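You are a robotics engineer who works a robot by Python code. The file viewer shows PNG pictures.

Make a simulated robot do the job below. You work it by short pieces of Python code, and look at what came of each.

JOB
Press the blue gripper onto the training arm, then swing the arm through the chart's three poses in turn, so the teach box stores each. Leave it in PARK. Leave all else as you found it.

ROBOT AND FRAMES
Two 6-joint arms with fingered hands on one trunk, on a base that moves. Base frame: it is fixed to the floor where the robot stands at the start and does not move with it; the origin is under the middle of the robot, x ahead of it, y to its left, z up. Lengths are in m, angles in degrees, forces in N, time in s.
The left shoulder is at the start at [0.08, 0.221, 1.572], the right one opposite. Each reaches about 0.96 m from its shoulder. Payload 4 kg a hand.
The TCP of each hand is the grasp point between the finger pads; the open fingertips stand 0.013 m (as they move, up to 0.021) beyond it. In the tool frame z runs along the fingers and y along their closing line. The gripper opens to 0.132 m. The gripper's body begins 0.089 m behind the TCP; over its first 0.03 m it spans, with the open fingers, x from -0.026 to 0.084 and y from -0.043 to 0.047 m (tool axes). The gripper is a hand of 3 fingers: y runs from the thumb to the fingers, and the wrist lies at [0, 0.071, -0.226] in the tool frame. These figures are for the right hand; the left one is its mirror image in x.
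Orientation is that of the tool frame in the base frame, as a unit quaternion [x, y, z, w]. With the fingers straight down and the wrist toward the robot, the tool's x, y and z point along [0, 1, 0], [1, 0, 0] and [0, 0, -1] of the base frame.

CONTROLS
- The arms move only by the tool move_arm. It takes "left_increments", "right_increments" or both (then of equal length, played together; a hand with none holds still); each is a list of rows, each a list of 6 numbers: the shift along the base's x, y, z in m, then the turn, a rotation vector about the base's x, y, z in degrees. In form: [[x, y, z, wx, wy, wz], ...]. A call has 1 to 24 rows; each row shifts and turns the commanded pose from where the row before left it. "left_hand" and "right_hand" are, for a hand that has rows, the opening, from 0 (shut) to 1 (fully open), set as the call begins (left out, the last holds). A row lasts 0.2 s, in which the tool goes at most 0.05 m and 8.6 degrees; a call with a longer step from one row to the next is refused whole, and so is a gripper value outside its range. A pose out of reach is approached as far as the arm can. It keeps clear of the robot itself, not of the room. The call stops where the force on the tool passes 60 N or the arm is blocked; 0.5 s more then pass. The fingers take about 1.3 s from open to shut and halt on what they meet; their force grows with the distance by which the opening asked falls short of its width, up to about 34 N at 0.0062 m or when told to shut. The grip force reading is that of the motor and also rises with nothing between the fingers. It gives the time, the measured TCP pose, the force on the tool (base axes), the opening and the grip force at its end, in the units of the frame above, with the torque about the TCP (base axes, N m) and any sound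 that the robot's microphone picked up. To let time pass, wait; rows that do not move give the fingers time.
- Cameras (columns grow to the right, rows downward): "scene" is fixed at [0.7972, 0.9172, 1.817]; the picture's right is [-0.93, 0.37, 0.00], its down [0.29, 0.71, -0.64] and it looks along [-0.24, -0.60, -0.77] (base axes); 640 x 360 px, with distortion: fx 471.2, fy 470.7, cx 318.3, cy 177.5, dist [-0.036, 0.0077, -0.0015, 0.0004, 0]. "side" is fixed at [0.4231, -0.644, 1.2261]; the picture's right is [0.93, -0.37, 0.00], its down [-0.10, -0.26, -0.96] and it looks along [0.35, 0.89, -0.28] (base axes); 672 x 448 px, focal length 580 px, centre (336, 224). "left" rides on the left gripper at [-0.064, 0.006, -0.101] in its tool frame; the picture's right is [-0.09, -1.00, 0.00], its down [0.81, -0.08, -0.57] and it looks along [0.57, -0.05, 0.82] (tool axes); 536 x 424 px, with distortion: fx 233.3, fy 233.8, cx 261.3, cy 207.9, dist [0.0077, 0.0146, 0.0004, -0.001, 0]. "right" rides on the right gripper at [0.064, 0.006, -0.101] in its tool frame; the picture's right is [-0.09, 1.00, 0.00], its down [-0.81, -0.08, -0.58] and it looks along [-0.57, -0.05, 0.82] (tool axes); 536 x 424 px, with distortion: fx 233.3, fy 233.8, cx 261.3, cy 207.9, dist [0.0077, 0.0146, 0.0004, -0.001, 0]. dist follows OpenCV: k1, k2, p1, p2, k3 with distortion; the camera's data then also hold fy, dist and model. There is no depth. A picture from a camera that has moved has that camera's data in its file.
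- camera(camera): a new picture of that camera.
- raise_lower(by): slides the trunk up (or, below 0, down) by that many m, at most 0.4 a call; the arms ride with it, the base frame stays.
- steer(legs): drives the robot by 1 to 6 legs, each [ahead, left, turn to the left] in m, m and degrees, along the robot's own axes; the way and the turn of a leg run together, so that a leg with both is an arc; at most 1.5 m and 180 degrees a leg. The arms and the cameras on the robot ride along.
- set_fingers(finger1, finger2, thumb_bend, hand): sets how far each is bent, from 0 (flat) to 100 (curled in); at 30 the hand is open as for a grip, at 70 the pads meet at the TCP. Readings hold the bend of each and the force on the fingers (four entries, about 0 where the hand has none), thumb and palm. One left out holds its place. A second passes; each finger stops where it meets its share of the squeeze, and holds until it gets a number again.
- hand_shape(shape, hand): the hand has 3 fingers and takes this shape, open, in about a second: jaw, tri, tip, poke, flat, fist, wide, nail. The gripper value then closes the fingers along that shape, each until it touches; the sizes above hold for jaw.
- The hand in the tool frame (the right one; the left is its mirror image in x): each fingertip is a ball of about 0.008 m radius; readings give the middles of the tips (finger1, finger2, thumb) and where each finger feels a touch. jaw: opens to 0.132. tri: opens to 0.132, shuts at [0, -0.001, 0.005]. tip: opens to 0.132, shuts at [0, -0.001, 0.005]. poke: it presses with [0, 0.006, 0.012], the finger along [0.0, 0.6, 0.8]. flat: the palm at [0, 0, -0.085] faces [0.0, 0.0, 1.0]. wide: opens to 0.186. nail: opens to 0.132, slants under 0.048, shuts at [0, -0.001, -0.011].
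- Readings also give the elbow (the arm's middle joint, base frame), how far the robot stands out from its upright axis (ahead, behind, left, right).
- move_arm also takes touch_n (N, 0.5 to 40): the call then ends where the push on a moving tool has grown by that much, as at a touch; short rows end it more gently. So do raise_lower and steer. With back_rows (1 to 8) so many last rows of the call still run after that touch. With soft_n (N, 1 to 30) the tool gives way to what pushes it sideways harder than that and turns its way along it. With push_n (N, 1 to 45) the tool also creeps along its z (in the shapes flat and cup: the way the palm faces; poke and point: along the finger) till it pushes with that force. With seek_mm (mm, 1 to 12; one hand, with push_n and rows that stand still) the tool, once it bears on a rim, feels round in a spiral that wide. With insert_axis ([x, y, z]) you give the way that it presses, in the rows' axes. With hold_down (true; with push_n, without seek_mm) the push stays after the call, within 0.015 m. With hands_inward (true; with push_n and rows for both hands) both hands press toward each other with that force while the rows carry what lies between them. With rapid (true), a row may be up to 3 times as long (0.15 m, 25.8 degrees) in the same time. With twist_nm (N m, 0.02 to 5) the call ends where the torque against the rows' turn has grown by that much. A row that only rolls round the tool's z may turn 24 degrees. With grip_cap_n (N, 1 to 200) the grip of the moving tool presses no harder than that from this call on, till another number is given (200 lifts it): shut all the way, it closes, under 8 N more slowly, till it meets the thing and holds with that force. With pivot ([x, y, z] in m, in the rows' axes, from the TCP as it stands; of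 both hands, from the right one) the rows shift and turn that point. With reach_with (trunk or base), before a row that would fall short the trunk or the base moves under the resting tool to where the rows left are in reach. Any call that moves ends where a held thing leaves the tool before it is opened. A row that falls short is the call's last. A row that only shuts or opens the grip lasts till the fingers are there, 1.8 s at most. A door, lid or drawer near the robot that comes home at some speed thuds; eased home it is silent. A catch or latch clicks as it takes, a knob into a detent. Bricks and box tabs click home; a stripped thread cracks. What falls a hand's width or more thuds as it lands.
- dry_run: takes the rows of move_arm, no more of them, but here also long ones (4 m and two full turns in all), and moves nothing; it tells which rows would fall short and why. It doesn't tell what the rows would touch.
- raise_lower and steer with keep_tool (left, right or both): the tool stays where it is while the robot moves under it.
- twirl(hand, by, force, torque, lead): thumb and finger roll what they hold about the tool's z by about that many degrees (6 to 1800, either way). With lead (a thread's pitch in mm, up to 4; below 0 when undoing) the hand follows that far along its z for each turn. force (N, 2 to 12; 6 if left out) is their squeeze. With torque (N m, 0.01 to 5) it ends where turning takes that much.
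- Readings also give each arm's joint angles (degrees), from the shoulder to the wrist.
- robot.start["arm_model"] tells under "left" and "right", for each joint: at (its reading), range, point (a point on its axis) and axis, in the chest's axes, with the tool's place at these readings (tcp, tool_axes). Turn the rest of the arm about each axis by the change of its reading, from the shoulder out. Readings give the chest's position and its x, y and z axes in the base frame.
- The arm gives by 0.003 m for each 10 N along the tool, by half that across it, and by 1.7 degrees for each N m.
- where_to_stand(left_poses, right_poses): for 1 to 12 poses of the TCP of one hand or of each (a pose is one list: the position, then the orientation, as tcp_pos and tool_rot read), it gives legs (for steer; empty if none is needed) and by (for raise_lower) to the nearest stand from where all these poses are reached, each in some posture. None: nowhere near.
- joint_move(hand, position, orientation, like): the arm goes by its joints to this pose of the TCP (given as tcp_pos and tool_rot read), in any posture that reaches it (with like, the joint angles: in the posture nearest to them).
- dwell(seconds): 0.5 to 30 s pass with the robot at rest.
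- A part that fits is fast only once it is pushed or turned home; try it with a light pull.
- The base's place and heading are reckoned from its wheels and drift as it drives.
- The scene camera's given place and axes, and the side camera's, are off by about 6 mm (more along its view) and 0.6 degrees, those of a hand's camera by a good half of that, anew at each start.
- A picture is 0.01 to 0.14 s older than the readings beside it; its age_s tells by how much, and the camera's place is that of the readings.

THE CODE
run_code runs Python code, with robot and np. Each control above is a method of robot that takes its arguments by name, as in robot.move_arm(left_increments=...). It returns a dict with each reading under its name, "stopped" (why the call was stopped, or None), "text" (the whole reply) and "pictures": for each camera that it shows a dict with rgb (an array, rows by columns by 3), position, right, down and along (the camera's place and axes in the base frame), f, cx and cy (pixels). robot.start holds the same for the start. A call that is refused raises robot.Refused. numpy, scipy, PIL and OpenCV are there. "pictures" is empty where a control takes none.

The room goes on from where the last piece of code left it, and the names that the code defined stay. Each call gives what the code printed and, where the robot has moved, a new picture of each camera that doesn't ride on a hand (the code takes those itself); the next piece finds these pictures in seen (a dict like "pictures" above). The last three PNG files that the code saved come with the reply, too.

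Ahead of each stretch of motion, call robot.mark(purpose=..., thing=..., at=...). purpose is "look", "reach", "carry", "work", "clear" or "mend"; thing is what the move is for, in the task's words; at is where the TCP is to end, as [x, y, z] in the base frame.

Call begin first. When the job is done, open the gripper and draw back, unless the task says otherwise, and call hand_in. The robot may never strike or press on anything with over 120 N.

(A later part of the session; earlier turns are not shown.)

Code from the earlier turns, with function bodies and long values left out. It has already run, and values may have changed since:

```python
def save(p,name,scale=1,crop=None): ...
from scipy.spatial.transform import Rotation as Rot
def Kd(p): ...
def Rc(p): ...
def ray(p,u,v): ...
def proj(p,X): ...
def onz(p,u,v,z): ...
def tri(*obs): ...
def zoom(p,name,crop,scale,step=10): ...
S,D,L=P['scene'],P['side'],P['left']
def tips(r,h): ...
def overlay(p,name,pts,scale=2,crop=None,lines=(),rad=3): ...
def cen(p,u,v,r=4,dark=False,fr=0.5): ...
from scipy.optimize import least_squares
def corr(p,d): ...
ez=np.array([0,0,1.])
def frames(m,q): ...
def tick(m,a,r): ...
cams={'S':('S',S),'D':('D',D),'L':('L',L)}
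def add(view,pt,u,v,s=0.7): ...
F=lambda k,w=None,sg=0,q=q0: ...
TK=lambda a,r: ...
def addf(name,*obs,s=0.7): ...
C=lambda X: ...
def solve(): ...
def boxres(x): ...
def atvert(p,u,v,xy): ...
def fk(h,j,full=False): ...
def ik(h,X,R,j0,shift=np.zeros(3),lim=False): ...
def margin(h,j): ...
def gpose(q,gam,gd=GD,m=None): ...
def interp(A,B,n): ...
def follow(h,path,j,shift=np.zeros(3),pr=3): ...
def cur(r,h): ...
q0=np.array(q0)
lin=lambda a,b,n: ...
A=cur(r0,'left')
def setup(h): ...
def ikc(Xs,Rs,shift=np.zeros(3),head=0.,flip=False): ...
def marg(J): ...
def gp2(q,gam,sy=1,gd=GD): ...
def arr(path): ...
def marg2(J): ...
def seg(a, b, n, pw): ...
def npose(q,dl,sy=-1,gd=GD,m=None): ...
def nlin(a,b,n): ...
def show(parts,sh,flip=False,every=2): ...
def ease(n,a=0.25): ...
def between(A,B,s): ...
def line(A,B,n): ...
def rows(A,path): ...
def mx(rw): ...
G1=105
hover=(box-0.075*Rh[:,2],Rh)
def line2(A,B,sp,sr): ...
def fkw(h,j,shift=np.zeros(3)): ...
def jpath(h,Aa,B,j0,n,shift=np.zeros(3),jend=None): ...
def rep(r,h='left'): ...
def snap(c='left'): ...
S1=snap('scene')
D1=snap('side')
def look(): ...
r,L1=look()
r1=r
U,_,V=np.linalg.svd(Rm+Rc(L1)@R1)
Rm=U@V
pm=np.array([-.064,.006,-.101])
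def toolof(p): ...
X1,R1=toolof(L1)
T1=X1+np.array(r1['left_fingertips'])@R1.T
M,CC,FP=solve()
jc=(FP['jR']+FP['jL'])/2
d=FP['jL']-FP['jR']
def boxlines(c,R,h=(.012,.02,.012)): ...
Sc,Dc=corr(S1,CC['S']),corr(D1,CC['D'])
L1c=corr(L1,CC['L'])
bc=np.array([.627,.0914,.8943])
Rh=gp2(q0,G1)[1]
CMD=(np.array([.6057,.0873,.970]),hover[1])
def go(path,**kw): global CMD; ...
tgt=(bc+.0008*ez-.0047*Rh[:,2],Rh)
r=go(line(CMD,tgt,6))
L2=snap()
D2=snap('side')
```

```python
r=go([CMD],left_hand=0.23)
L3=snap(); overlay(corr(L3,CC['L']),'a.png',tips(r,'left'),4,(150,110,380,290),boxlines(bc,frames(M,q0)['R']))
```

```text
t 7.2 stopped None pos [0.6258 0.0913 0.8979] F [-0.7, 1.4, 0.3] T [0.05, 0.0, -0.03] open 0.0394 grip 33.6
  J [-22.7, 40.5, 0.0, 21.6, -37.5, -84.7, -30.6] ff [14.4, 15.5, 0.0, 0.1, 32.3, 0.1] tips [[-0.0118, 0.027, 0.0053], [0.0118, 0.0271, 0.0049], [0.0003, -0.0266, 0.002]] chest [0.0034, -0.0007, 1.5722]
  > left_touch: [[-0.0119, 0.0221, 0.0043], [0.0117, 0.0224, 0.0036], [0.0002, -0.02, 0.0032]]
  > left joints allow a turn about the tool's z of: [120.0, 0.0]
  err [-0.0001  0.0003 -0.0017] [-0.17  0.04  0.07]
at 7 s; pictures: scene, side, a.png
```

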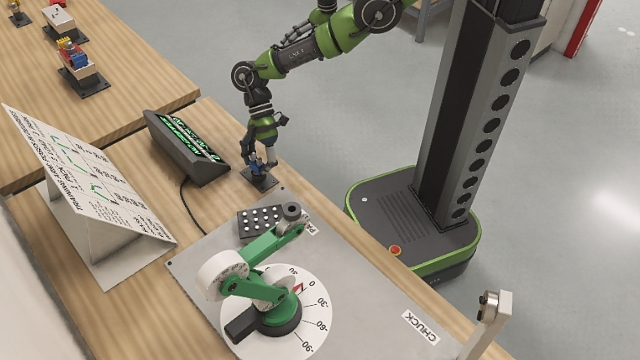

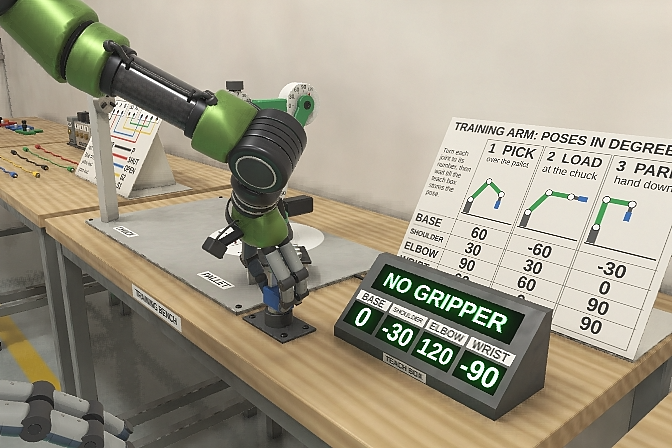

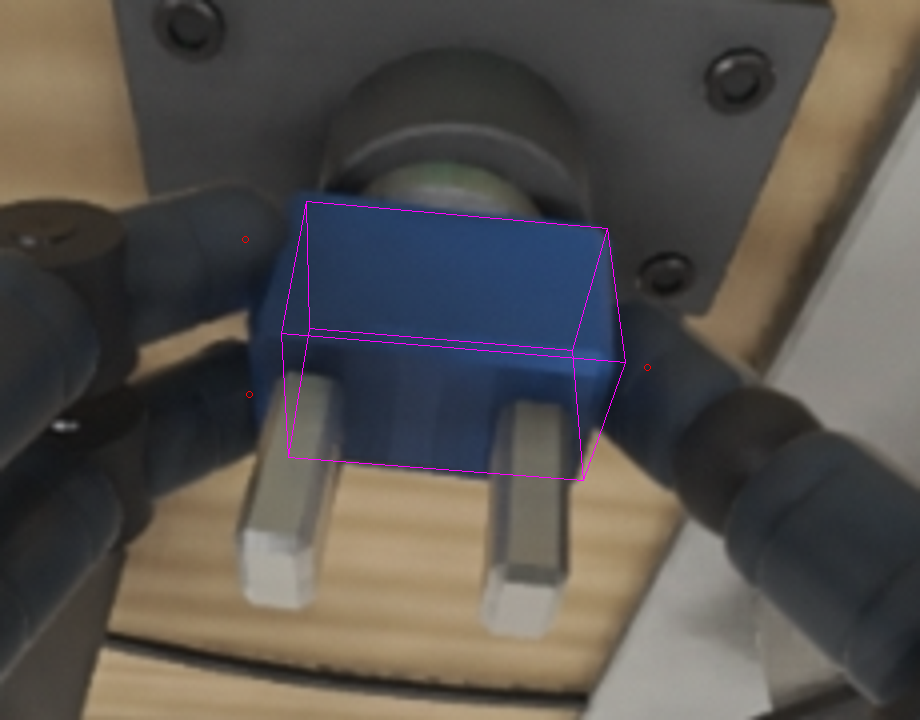

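```python
fl=frames(M,q0)['fl']
robot.mark(purpose='carry',thing='blue gripper',at=[float(x) for x in fl+.021*ez])
r=go([(CMD[0]+z*ez,CMD[1]) for z in (.003,.008,.015,.024,.035,.047)])
L4=snap(); D4=snap('side'); S4=snap('scene'); r4=r
zoom(L4,'a.png',(180,110,350,290),6,10); zoom(D4,'b.png',(235,230,325,340),9,5); zoom(S4,'c.png',(225,120,295,200),12,5)
```

```text
t 8.9 stopped None pos [0.6248 0.0906 0.9449] F [-0.1, 0.1, 0.2] T [0.01, 0.0, 0.0] open 0.0394 grip 34.1
  J [-22.8, 31.4, 0.0, 46.9, -37.7, -97.5, -40.5] ff [15.4, 16.2, 0.0, 0.0, 31.6, 0.1] tips [[-0.0118, 0.027, 0.0053], [0.0118, 0.0271, 0.0049], [0.0003, -0.0266, 0.002]] chest [0.0033, -0.001, 1.5722]
  > left_touch: [[-0.011, 0.0226, 0.0035], [0.0121, 0.0222, 0.0031], [-0.0003, -0.0204, 0.003]]
  > left joints allow a turn about the tool's z of: [120.0, -220.0]
  err [-0.0011 -0.0004 -0.0017] [-0.18  0.04  0.18]
at 9 s; pictures: scene, side, a.png, b.png, c.png
```

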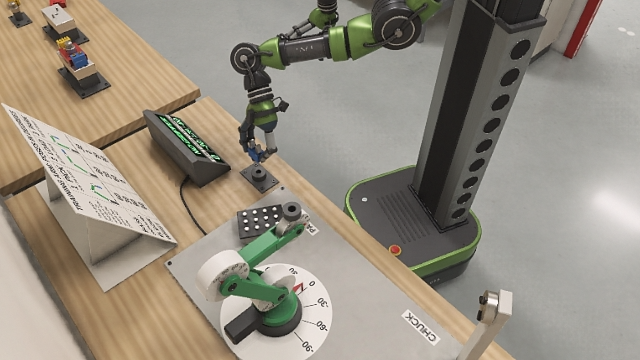

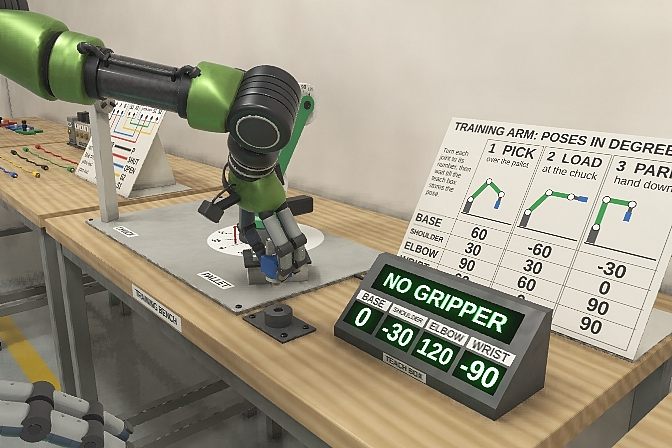

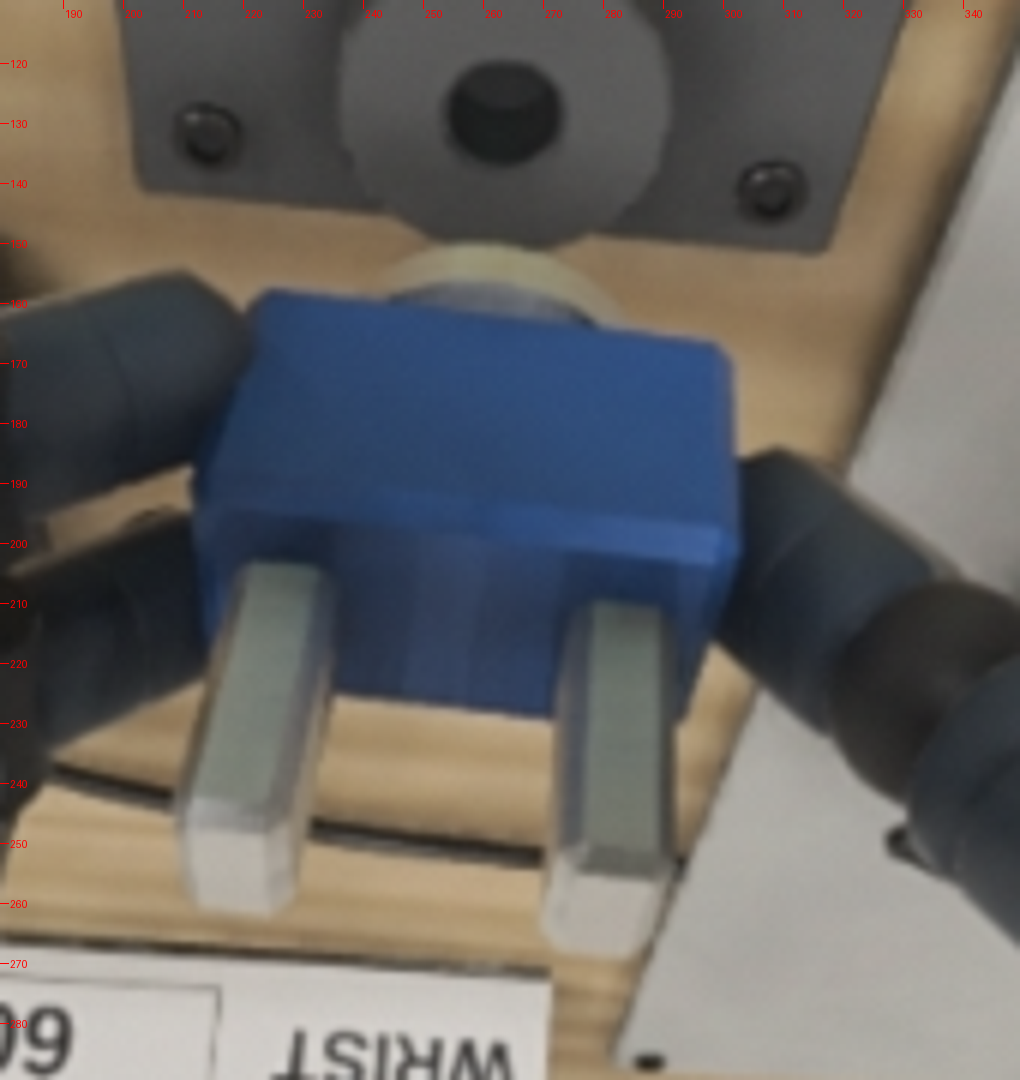

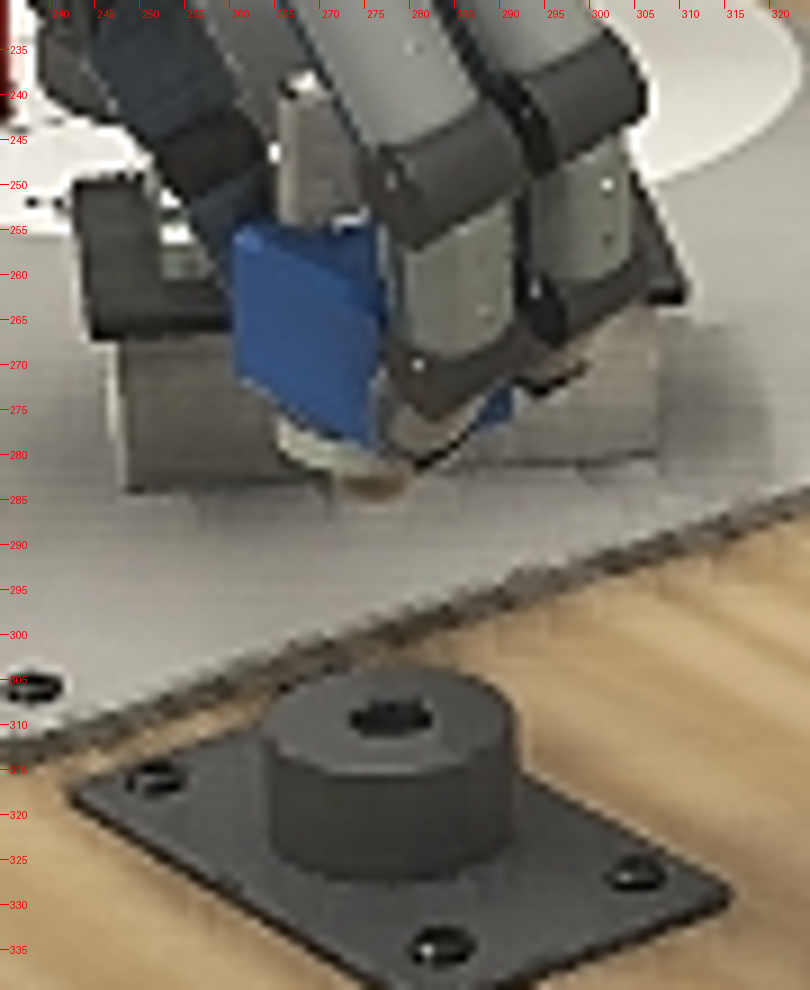

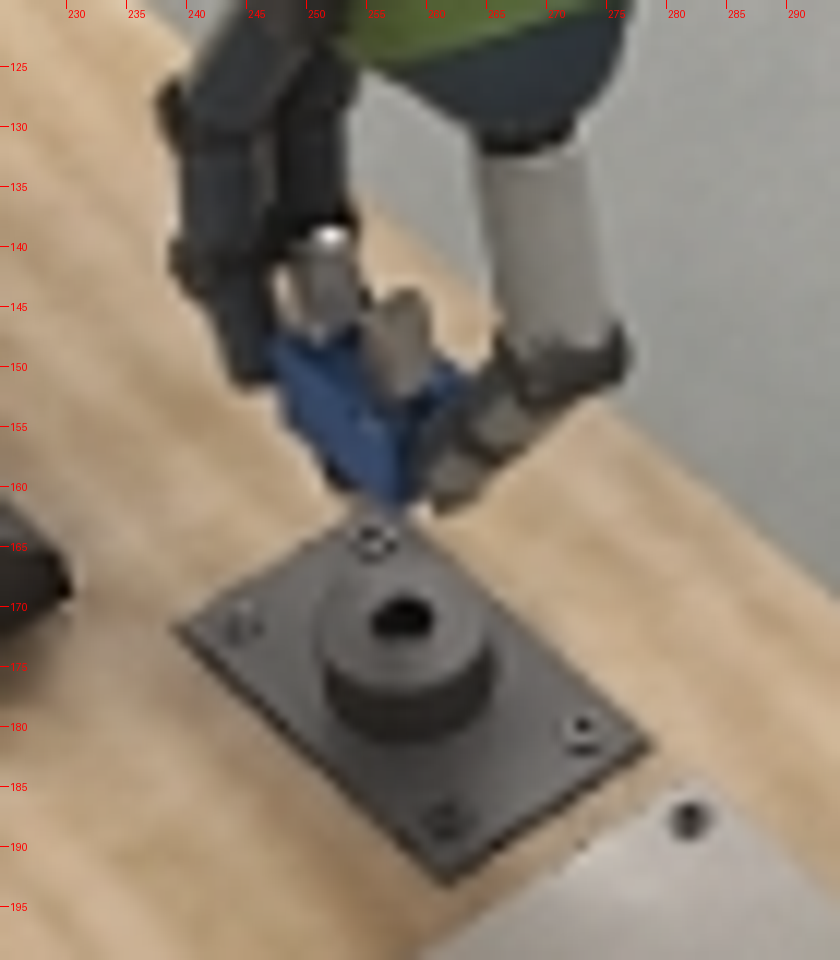

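```python
zoom(L2,'a.png',(180,110,350,290),6,10)
```

```text
at 9 s; pictures: a.png
```

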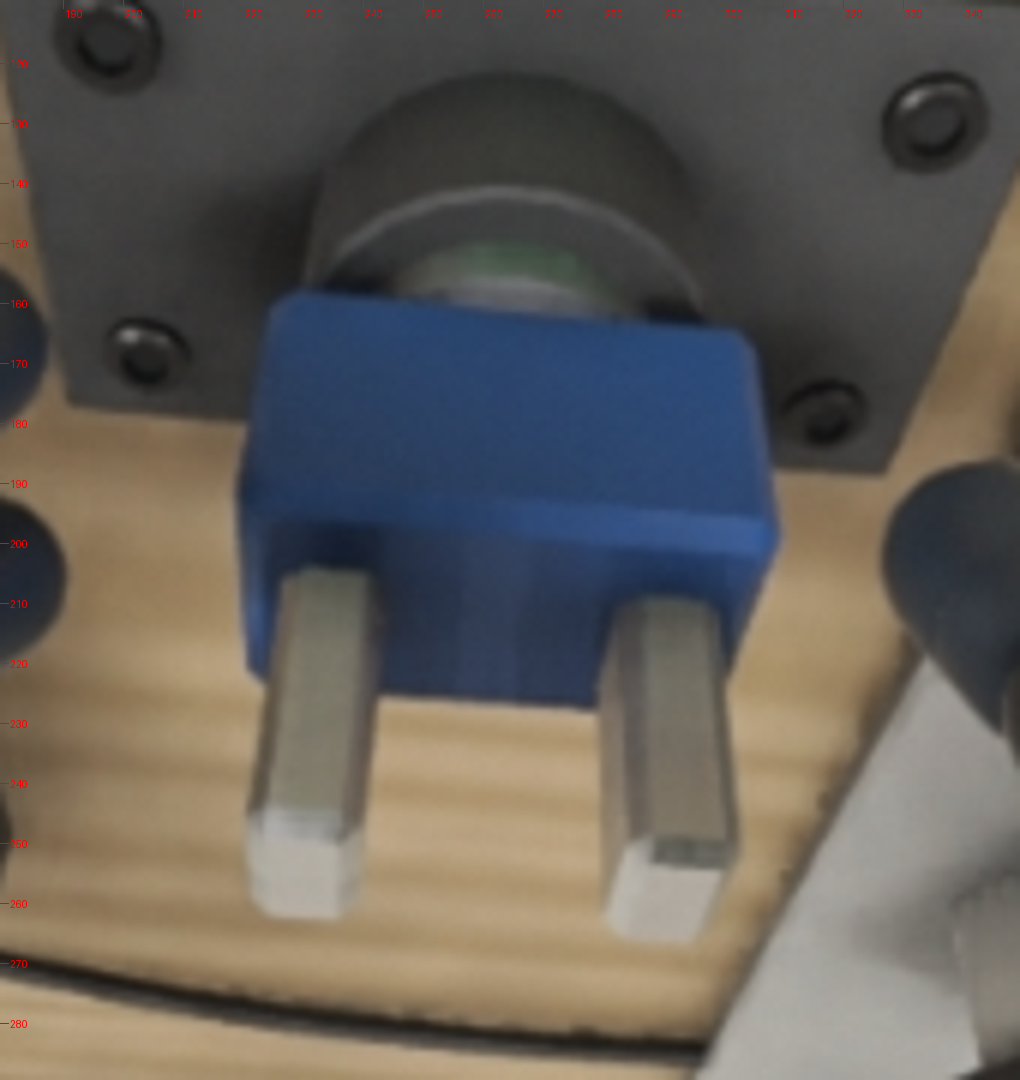

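```python
cv=lambda X,Y:(180+X/6-.5,110+Y/6-.5)
fe=[((305,919),(240,914),.9303),((655,941),(593,958),.9303),((331,568),(285,563),.9063),((678,597),(626,601),.9063),((298,293),(272,289),.8823),((738,330),(716,344),.8823),((500,243),(490,243),.877),((235,490),(189,488),.905),((779,535),(742,545),.905),((688,851),(627,863),.9295)]
L2c,L4c=corr(L2,CC['L']),corr(L4,CC['L'])
Rb=frames(M,q0)['R']
P3=np.array([onz(L2c,*cv(*a),z) for a,b,z in fe]); Pl=(P3-bc)@Rb; print(Pl)
ctr=(Pl[0]+Pl[1]+Pl[2]+Pl[3])/4; print(ctr)
def pnp(p,uv,P,c0,R0_):
    f=lambda x:(proj(p,c0+x[:3]+P@(Rot.from_rotvec(x[3:]).as_matrix()@R0_).T)-uv).ravel()
    s=least_squares(f,np.zeros(6)); print('rms',np.sqrt((s.fun**2).mean()))
    return c0+s.x[:3],Rot.from_rotvec(s.x[3:]).as_matrix()@R0_
c4,R4=pnp(L4c,np.array([cv(*b) for a,b,z in fe]),Pl,bc+.047*ez,Rb)
print('centre',c4,'tilt about n,t,d',np.degrees(Rot.from_matrix(Rb.T@R4).as_rotvec()))
X4,Rt4=toolof(L4); print(X4-CMD[0], np.degrees(Rot.from_matrix(Rt4@CMD[1].T).as_rotvec()))
print('in tool',Rt4.T@(c4-X4))
D4c=corr(D4,CC['D'])
circ=lambda c,R,rad,h:[c+R@np.array([rad*np.cos(a),rad*np.sin(a),h]) for a in np.linspace(0,2*np.pi,25)]
overlay(D4c,'a.png',[],12,(245,230,315,320),boxlines(c4,R4,(.0125,.021,.012))+[circ(c4,R4,.015,-.0175),circ(c4,R4,.006,-.026)])
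print('holder top',tri((D4c,277.8,309.3),(L4c,263.3,128),(corr(S4,CC['S']),258,171)))
```

```text
[[-0.0078  0.0131  0.036 ]
 [-0.0075 -0.0137  0.036 ]
 [ 0.0052  0.0136  0.012 ]
 [ 0.0051 -0.0145  0.012 ]
 [ 0.0132  0.0189 -0.012 ]
 [ 0.0136 -0.0196 -0.012 ]
 [ 0.0165  0.0018 -0.0173]
 [ 0.0119  0.0211  0.0107]
 [ 0.012  -0.0212  0.0107]
 [ 0.0049 -0.0138  0.0352]]
[-0.0012 -0.0004  0.024 ]
rms 0.7543710126961188
centre [0.6248 0.0897 0.9434] tilt about n,t,d [-3.3603  0.6375  0.2113]
[-0.0026 -0.0005  0.    ] [-0.1635  0.0125  0.0991]
in tool [0.0003 0.0012 0.0035]
holder top (array([0.6262, 0.0914, 0.8759]), [0.0006, 0.0014, 0.0009])
at 9 s; pictures: a.png
```

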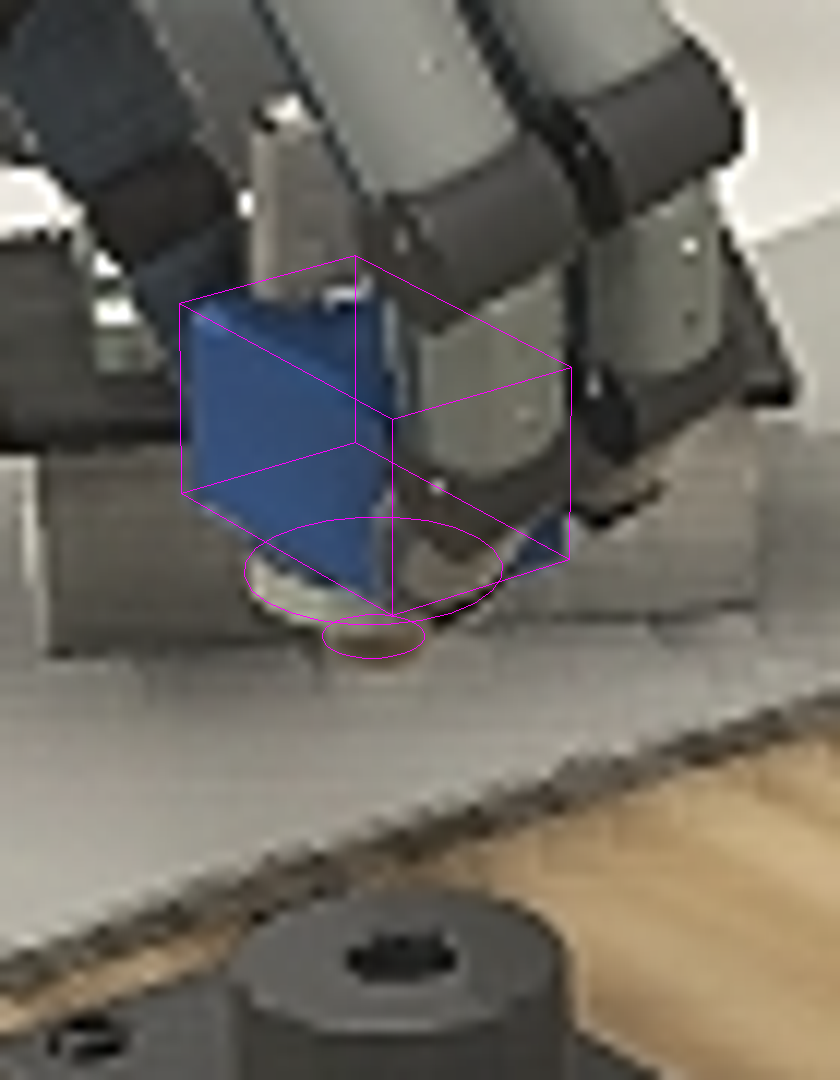

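```python
cT=Rt4.T@(c4-X4); RT=Rt4.T@R4   # gripper in tool
def hold_at(c,Rg): R=Rg@RT.T; return c-R@cT,R
def bez(P,n,a=.25):
    P=np.array(P); ts=np.linspace(0,1,400)[:,None]
    c=(1-ts)**3*P[0]+3*(1-ts)**2*ts*P[1]+3*(1-ts)*ts**2*P[2]+ts**3*P[3]
    l=np.r_[0,np.cumsum(np.linalg.norm(np.diff(c,axis=0),axis=1))]; s=ease(n,a)
    return np.array([np.interp(s*l[-1],l,c[:,k]) for k in range(3)]).T,s
seat=hold_at(fl+.018*ez,Rb); hov=(seat[0]+.024*ez,seat[1])
pts,s=bez([CMD[0],CMD[0]+[0,.04,.14],hov[0]+[-.005,-.14,.045],hov[0]],16)
path=[(p,between(CMD,hov,a)[1]) for p,a in zip(pts,s)]
print(pts); print(ikc(*arr(path)).round()); rw=rows(CMD,path); print(mx(rw))
print(robot.dry_run(left_increments=rw+rows(hov,[seat]))['text'])
```

```text
[[0.6259 0.094  0.9563]
 [0.6261 0.1003 0.9737]
 [0.6267 0.1114 0.9983]
 [0.6279 0.1285 1.0292]
 [0.6297 0.1505 1.062 ]
 [0.6318 0.175  1.093 ]
 [0.6342 0.2018 1.1219]
 [0.6367 0.2308 1.1487]
 [0.6394 0.2619 1.173 ]
 [0.6421 0.2951 1.1943]
 [0.6449 0.3305 1.2117]
 [0.6476 0.368  1.2239]
 [0.6498 0.4029 1.229 ]
 [0.6512 0.4297 1.2282]
 [0.652  0.448  1.225 ]
 [0.6524 0.4577 1.2222]]
[[ -23.   30.   -0.   51.  -38. -100.  -43.]
 [ -22.   28.   -0.   57.  -39. -103.  -46.]
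 [ -21.   27.   -0.   63.  -40. -106.  -50.]
 [ -19.   26.   -0.   71.  -41. -109.  -55.]
 [ -17.   25.   -0.   77.  -42. -112.  -61.]
 [ -14.   25.   -0.   82.  -44. -114.  -67.]
 [ -11.   25.   -0.   87.  -45. -115.  -73.]
 [  -8.   26.   -0.   90.  -46. -116.  -78.]
 [  -4.   28.   -0.   92.  -46. -116.  -83.]
 [  -0.   29.   -0.   94.  -46. -116.  -88.]
 [   4.   31.    0.   94.  -45. -115.  -92.]
 [   8.   33.    0.   93.  -44. -114.  -95.]
 [  11.   34.    0.   91.  -42. -112.  -97.]
 [  14.   35.    0.   90.  -41. -110.  -99.]
 [  16.   36.    0.   88.  -40. -108.  -99.]
 [  17.   36.    0.   87.  -39. -107.  -99.]]
(np.float64(0.0395), np.float64(0.3))
every row is in reach
left fingertips at the last pose, as now bent (base frame): [[0.652, 0.429, 1.191], [0.674, 0.437, 1.196], [0.644, 0.483, 1.193]]
at 9 s; pictures: scene, side
```

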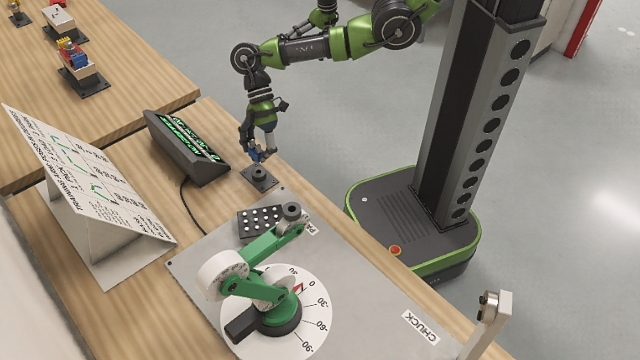

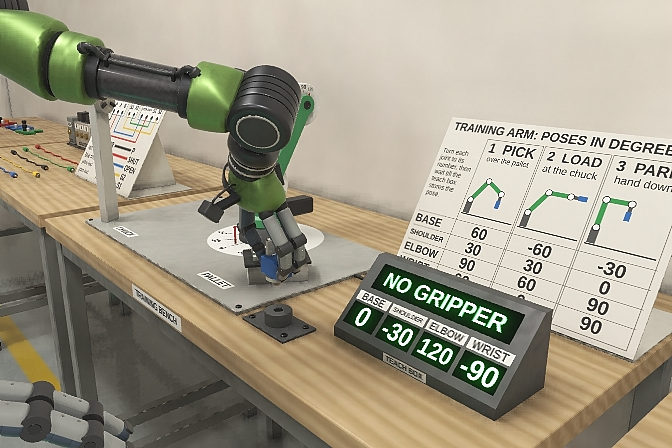

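```python
hov=(seat[0]+.04*ez,seat[1])
pts,s=bez([CMD[0],CMD[0]+[0,.05,.14],hov[0]+[0,-.14,.02],hov[0]],16)
path=[(p,Rot.from_euler('z',-9*np.sin(np.pi*a),degrees=True).as_matrix()@between(CMD,hov,a)[1]) for p,a in zip(pts,s)]
J=ikc(*arr(path)); print(J[:,5].round(),mx(rows(CMD,path)))
assert J[:,5].min()>-114.5
r=go(path); r5=r
L5=snap(); D5=snap('side'); S5=snap('scene')
save(L5,'a.png',2); zoom(D5,'b.png',(200,20,330,140),8,5); zoom(S5,'c.png',(250,150,330,250),10,5)
```

```text
[-100. -102. -104. -106. -107. -109. -109. -110. -111. -111. -112. -112.
 -111. -110. -109. -108.] (np.float64(0.0395), np.float64(1.8))
t 10.9 stopped stopped in row 8 (left hand): the held thing left the tool; the commanded pose is now the measured one pos [0.6326 0.1746 1.0836] F [-0.3, -0.2, -0.8] T [0.01, -0.06, 0.02] open 0.0289 grip 0.1
  J [-13.6, 23.7, 0.0, 82.7, -43.0, -107.8, -71.9] ff [0.0, 0.0, 0.1, 0.1, 0.1, 0.0] tips [[-0.0118, 0.0233, 0.0047], [0.0113, 0.0216, 0.005], [0.0005, -0.0233, 0.0039]] chest [0.0031, -0.0011, 1.5722]
  > left joints allow a turn about the tool's z of: [100.0, -10.0]
  > heard: thud
  > stopped in row 8 (left hand): the held thing left the tool; the commanded pose is now the measured one
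  err [-0.0198 -0.2831 -0.1546] [ 2.39  0.4  -7.31]
at 11 s; pictures: scene, side, a.png, b.png, c.png
```

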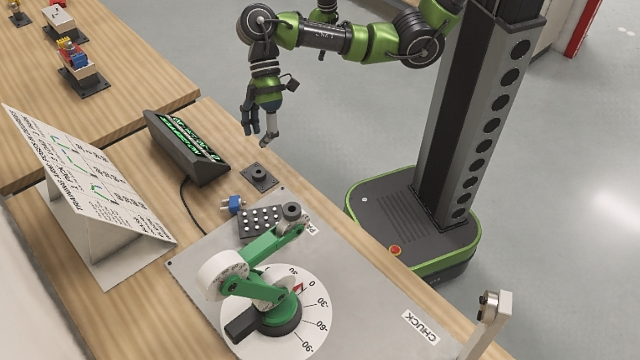

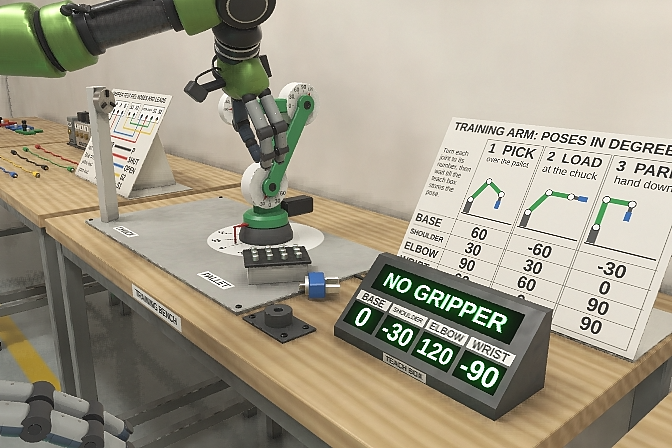

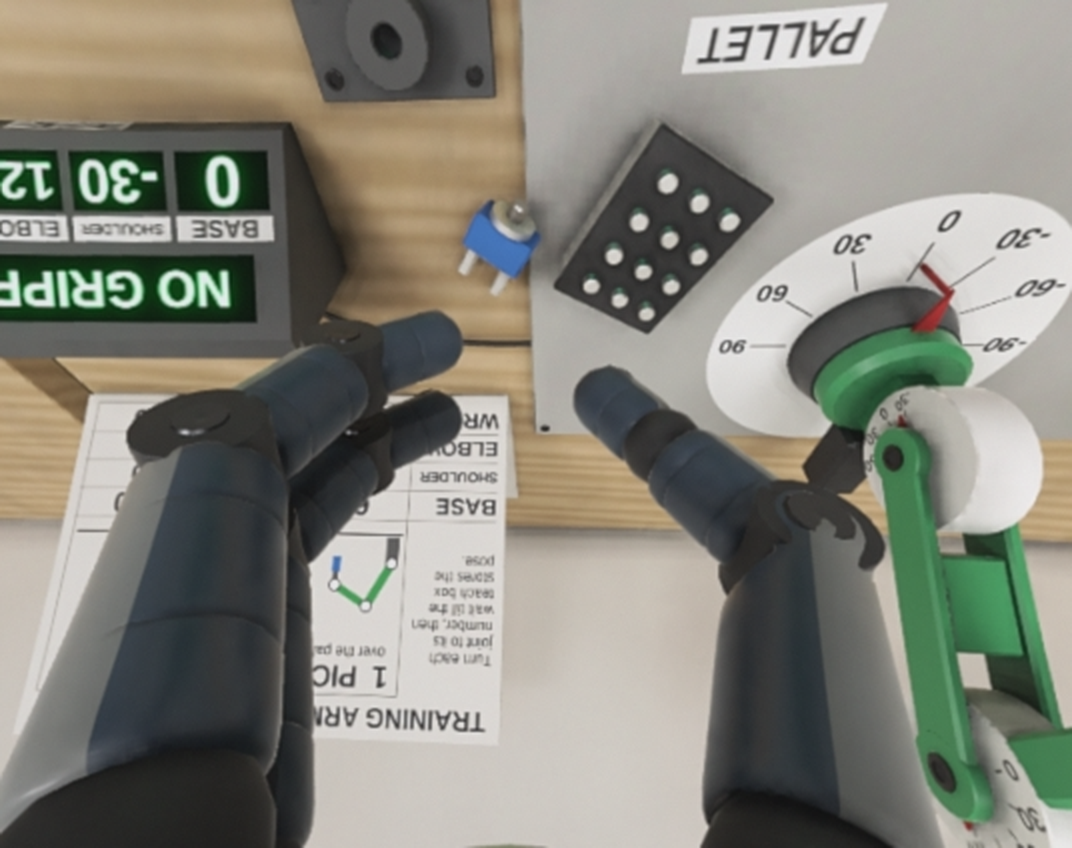

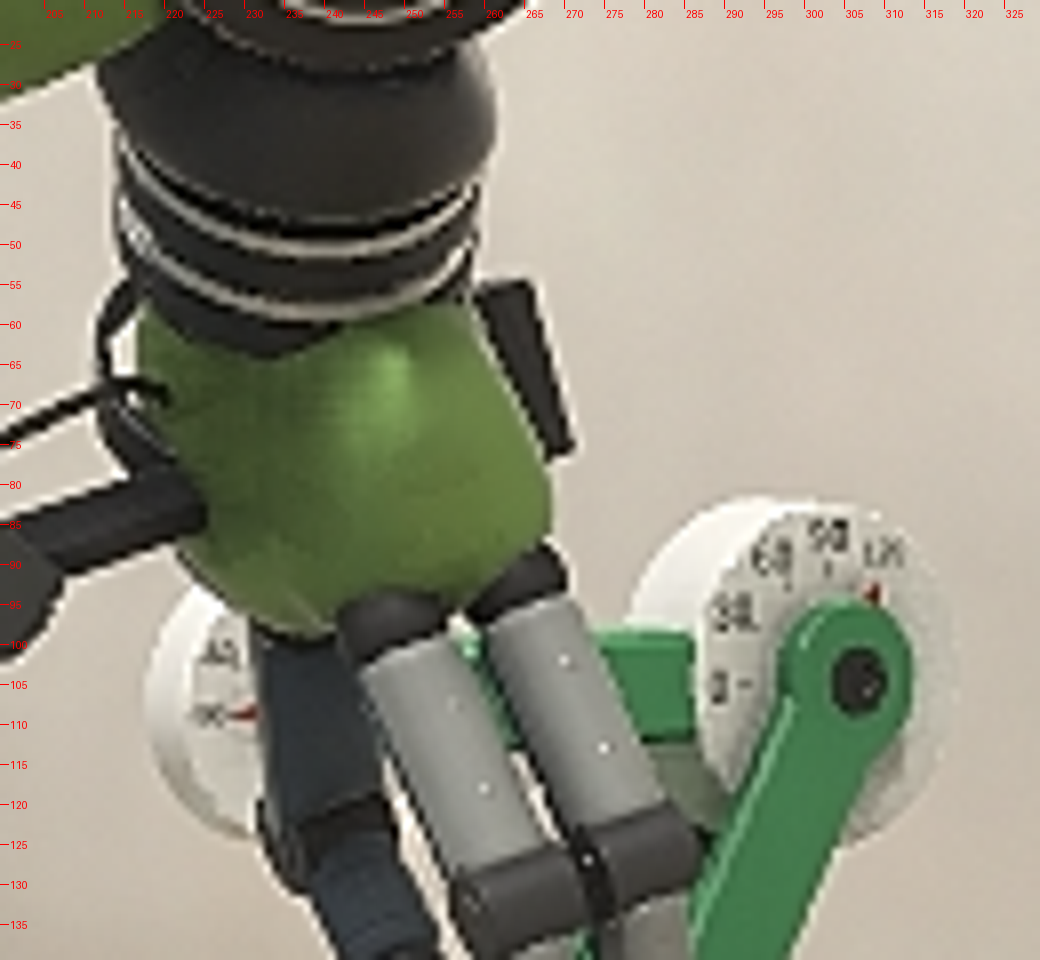

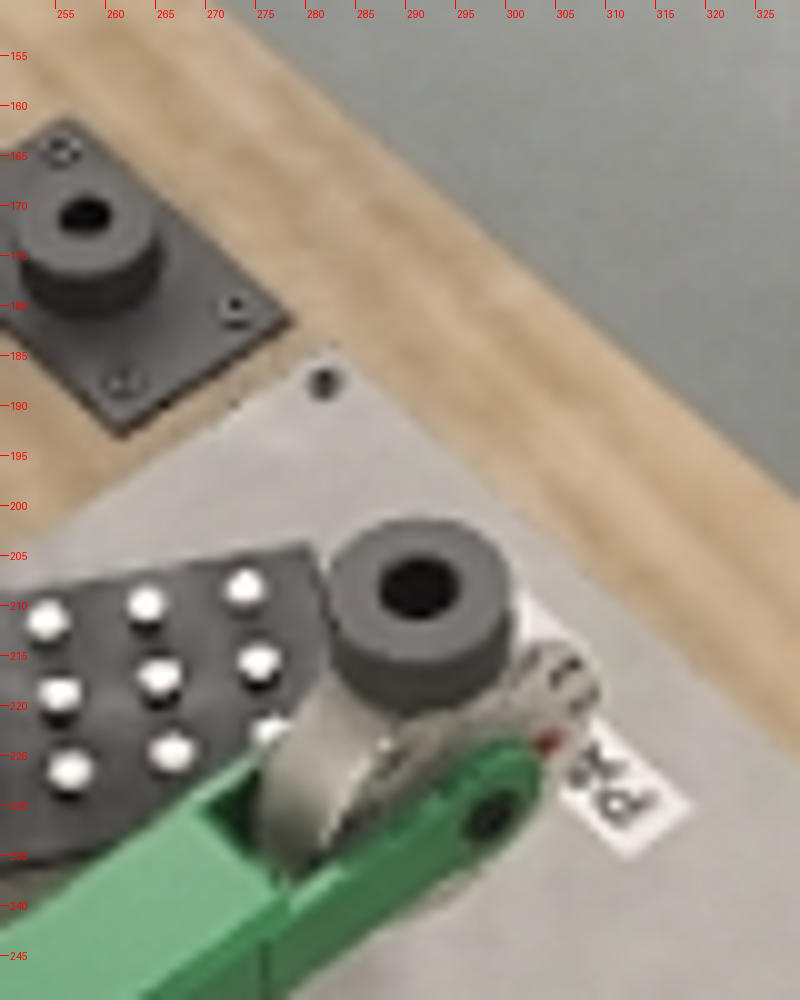

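```python
zoom(L5,'a.png',(215,80,305,165),12,5); zoom(D5,'b.png',(285,250,365,315),13,5); zoom(S5,'c.png',(205,180,265,230),17,5)
```

```text
at 11 s; pictures: a.png, b.png, c.png
```

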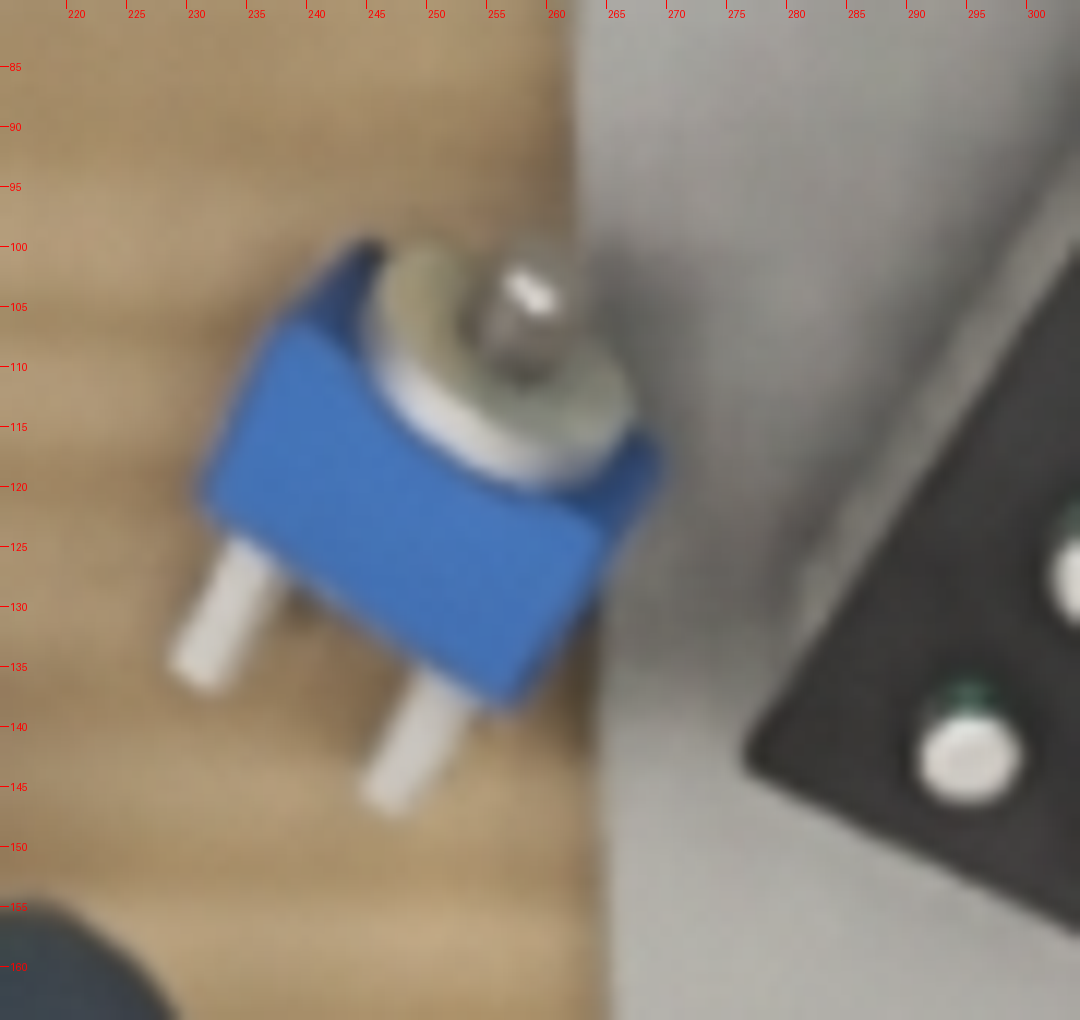

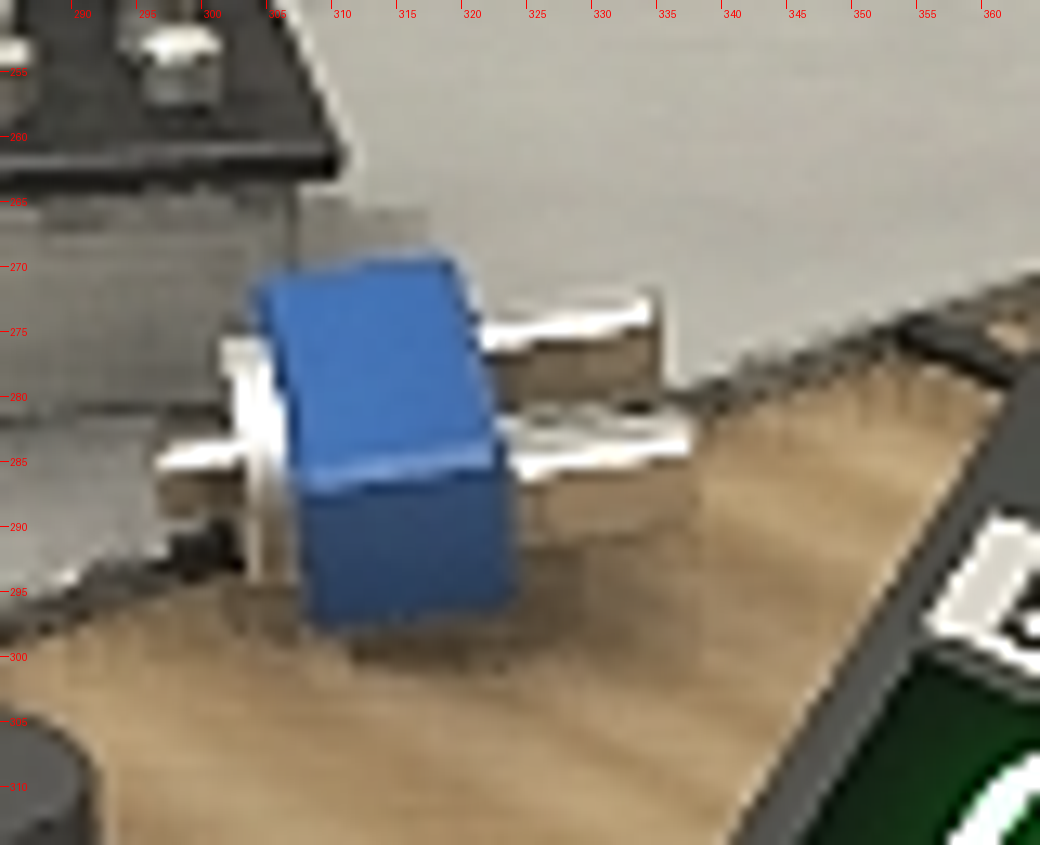

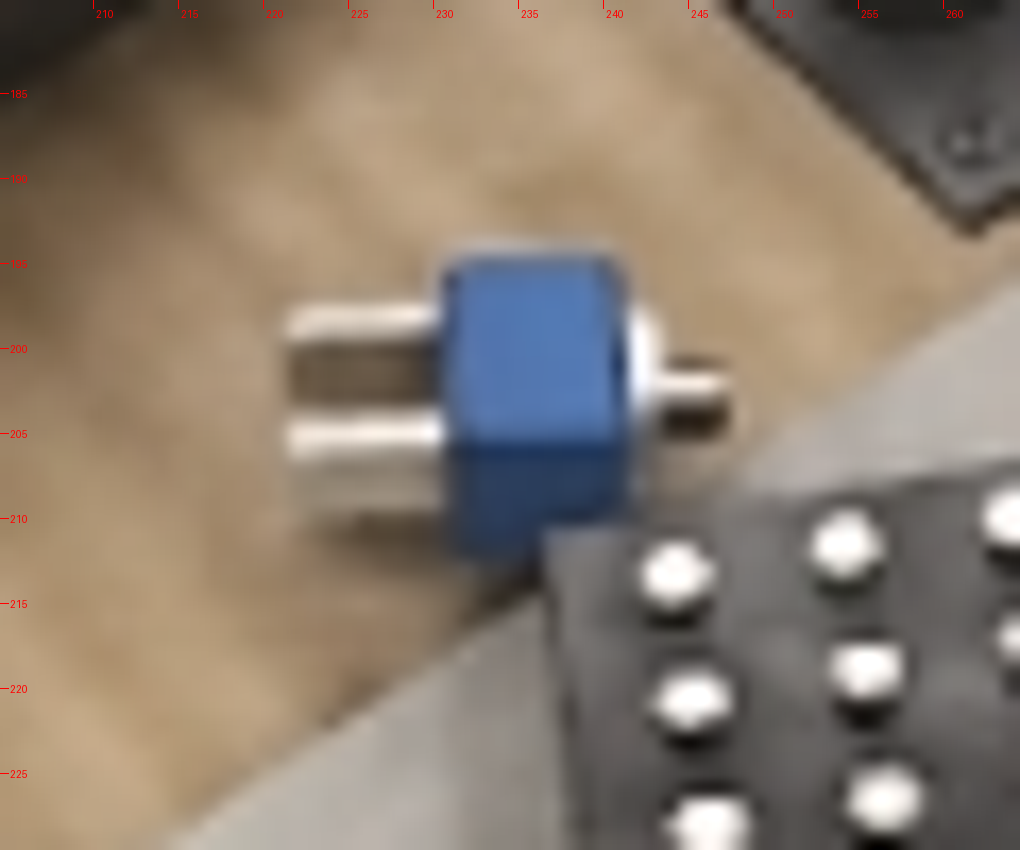

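```python
def refit(p,pts,uv,k='L',sp=.0012,sa=.002):
    pc=corr(p,CC[k])
    f=lambda d:np.r_[(proj(corr(pc,d),pts)-uv).ravel()/.6,d[:3]/sp,d[3:]/sa]
    s=least_squares(f,np.zeros(6),loss='soft_l1'); print('refit',s.x,'rms',np.sqrt((s.fun[:-6]**2).mean())*.6); return corr(pc,s.x)
L5c=corr(L5,CC['L']); pk=['peg%d'%i for i in range(11)]
pts=[FP[k] for k in pk]+[FP['sFL'],FP['sFR'],FP['FR']]
uv=proj(L5c,pts); uv=np.array([cen(L5,*x,6) for x in uv[:11]]+[cen(L5,*x,4,True) for x in uv[11:]]); print((uv-proj(L5c,pts)).round(1))
L5c=refit(L5,pts,uv); D5c=corr(D5,CC['D']); S5c=corr(S5,CC['S'])
z=lambda crop,sc:(lambda X,Y:(crop[0]+X/sc-.5,crop[1]+Y/sc-.5))
zl,zd,zs=z((215,80),12),z((285,250),13),z((205,180),17)
B=lambda a,b,c:(lambda g:np.array([a*g[0],b*g[1],c*g[2]]))
Jw=lambda a,b:(lambda g:np.array([a*g[4],b*g[3],g[5]]))
Pn=lambda g:np.array([0,0,-g[6]])
ob=[(L5c,B(1,1,-1),zl(285,318)),(L5c,B(1,-1,-1),zl(610,530)),(L5c,B(1,1,1),zl(197,497)),(L5c,B(1,-1,1),zl(510,718)),(L5c,Jw(1,1),zl(195,687)),(L5c,Jw(1,-1),zl(383,812)),
(D5c,B(1,-1,-1),zd(258,275)),(D5c,B(1,-1,1),zd(455,255)),(D5c,B(1,1,-1),zd(295,483)),(D5c,B(1,1,1),zd(505,455)),(D5c,B(-1,1,-1),zd(310,635)),(D5c,B(-1,1,1),zd(520,608)),(D5c,Pn,zd(158,485)),(D5c,Jw(1,1),zd(693,425)),(D5c,Jw(-1,1),zd(698,515)),
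(S5c,B(1,1,1),zs(440,255)),(S5c,B(1,1,-1),zs(622,252)),(S5c,B(1,-1,1),zs(442,442)),(S5c,B(1,-1,-1),zs(625,440)),(S5c,B(-1,-1,1),zs(450,565)),(S5c,Pn,zs(730,397)),(S5c,Jw(1,1),zs(287,322)),(S5c,Jw(1,-1),zs(287,437))]
dd=np.array([.94,-.33,0]);dd/=np.linalg.norm(dd); Rl0=np.column_stack([ez,np.cross(dd,ez),dd])
def f(x):
    R=Rot.from_rotvec(x[3:6]).as_matrix()@Rl0
    return np.concatenate([proj(p,x[:3]+R@pt(x[6:]))[0]-uv for p,pt,uv in ob])
s=least_squares(f,np.r_[.71,.165,.87,0,0,0,.012,.021,.012,.0135,.006,.034,.028]); print(s.x,np.sqrt((s.fun**2).mean()))
cg=s.x[:3]; Rg=Rot.from_rotvec(s.x[3:6]).as_matrix()@Rl0; print(Rg,'azimuth d',np.degrees(np.arctan2(Rg[1,2],Rg[0,2])))
pc=tri((S5c,236.3,210.8),(D5c,311,260.7),(L5c,276,142.3)); print('pallet corner',pc, Rg.T@(pc[0]-cg))
pc2=tri((S5c,280.5,204),(D5c,244,264),(L5c,330,60.5)); print(pc2,Rg.T@(pc2[0]-cg))
for nm,X in [('tb front',onz(L5c,145,61,.875)),('tb rear',onz(L5c,172,135,.854)),('tb top',onz(L5c,146,176,.95))]: print(nm,X,Rg.T@(X-cg))
print('plate edge',onz(L5c,262.7,90,.86),onz(L5c,265,160,.86))
```

```text
[[ 0.2 -2.2]
 [ 0.5 -2.1]
 [ 0.6 -2.4]
 [ 0.8 -3. ]
 [ 0.4 -1.7]
 [ 0.5 -2. ]
 [ 0.8 -2.2]
 [ 1.1 -2.7]
 [ 0.6 -1.7]
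 [ 0.7 -1.7]
 [ 1.  -2. ]
 [ 0.  -0.5]
 [-0.6 -0.9]
 [ 0.3 -0.9]]
refit [-0.0004  0.0017  0.0009  0.0005  0.0012 -0.0028] rms 0.45546961058184177
[ 0.7105  0.1727  0.8722  0.2118 -0.1537  0.1297  0.0121  0.0206  0.0124
  0.0133  0.0068  0.0351  0.0285] 0.5714040551561036
[[-0.1379 -0.1887  0.9723]
 [-0.2187 -0.9516 -0.2158]
 [ 0.966  -0.2424  0.09  ]] azimuth d -12.511166700001725
pallet corner (array([0.7181, 0.2121, 0.8962]), [0.0002, 0.0008, 0.0009]) [ 0.0135 -0.0447  0.001 ]
(array([0.611 , 0.2319, 0.8968]), [0.0013, 0.0013, 0.0016]) [ 0.0246 -0.0435 -0.1073]
tb front [0.6798 0.0425 0.875 ] [ 0.0354  0.129  -0.0016]
tb rear [0.7831 0.0669 0.854 ] [-0.0044  0.0914  0.0918]
tb top [0.7824 0.0621 0.95  ] [0.0894 0.0728 0.1008]
plate edge [0.6734 0.1781 0.86  ] [0.7767 0.2147 0.86  ]
at 11 s; pictures: none, as the robot has not moved
```

```python
def toolpt(p,u,v,x):
    pc=corr(p,CC['L']); X,R=toolof(p); o,d=ray(pc,u,v); o=R.T@(o-X); d=R.T@d; return o+d*(x-o[0])/d[0]
for nm,p,pts in [('L5 (0.029)',L5,[('tip',605,398,0),('dip',660,445,0),('knuckle cap',815,515,-.012),('f tip',432,342,-.012),('f dip cap',340,336,-.023),('f pip cap',200,425,-.024)]),
                 ('L1 (0.073)',L1,[('tip',686,404,0),('dip',735,452,0),('knuckle cap',885,540,-.012),('f tip',343,334,-.012),('f dip cap',247,340,-.023),('f pip cap',105,440,-.024)])]:
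    print(nm)
    for k,u,v,x in pts: print('  ',k,toolpt(p,u/2,v/2,x))
zoom(L5,'a.png',(270,165,460,330),5,10)
```

```text
L5 (0.029)
   tip [ 0.     -0.023   0.0039]
   dip [ 0.     -0.0334 -0.015 ]
   knuckle cap [-0.012  -0.0485 -0.0467]
   f tip [-0.012   0.0227  0.0042]
   f dip cap [-0.023   0.0366 -0.0183]
   f pip cap [-0.024   0.045  -0.0497]
L1 (0.073)
   tip [ 0.     -0.0453  0.0041]
   dip [ 0.     -0.0513 -0.0155]
   knuckle cap [-0.012  -0.0574 -0.0511]
   f tip [-0.012   0.0444  0.0044]
   f dip cap [-0.023   0.0516 -0.023 ]
   f pip cap [-0.024   0.0538 -0.054 ]
at 11 s; pictures: a.png
```

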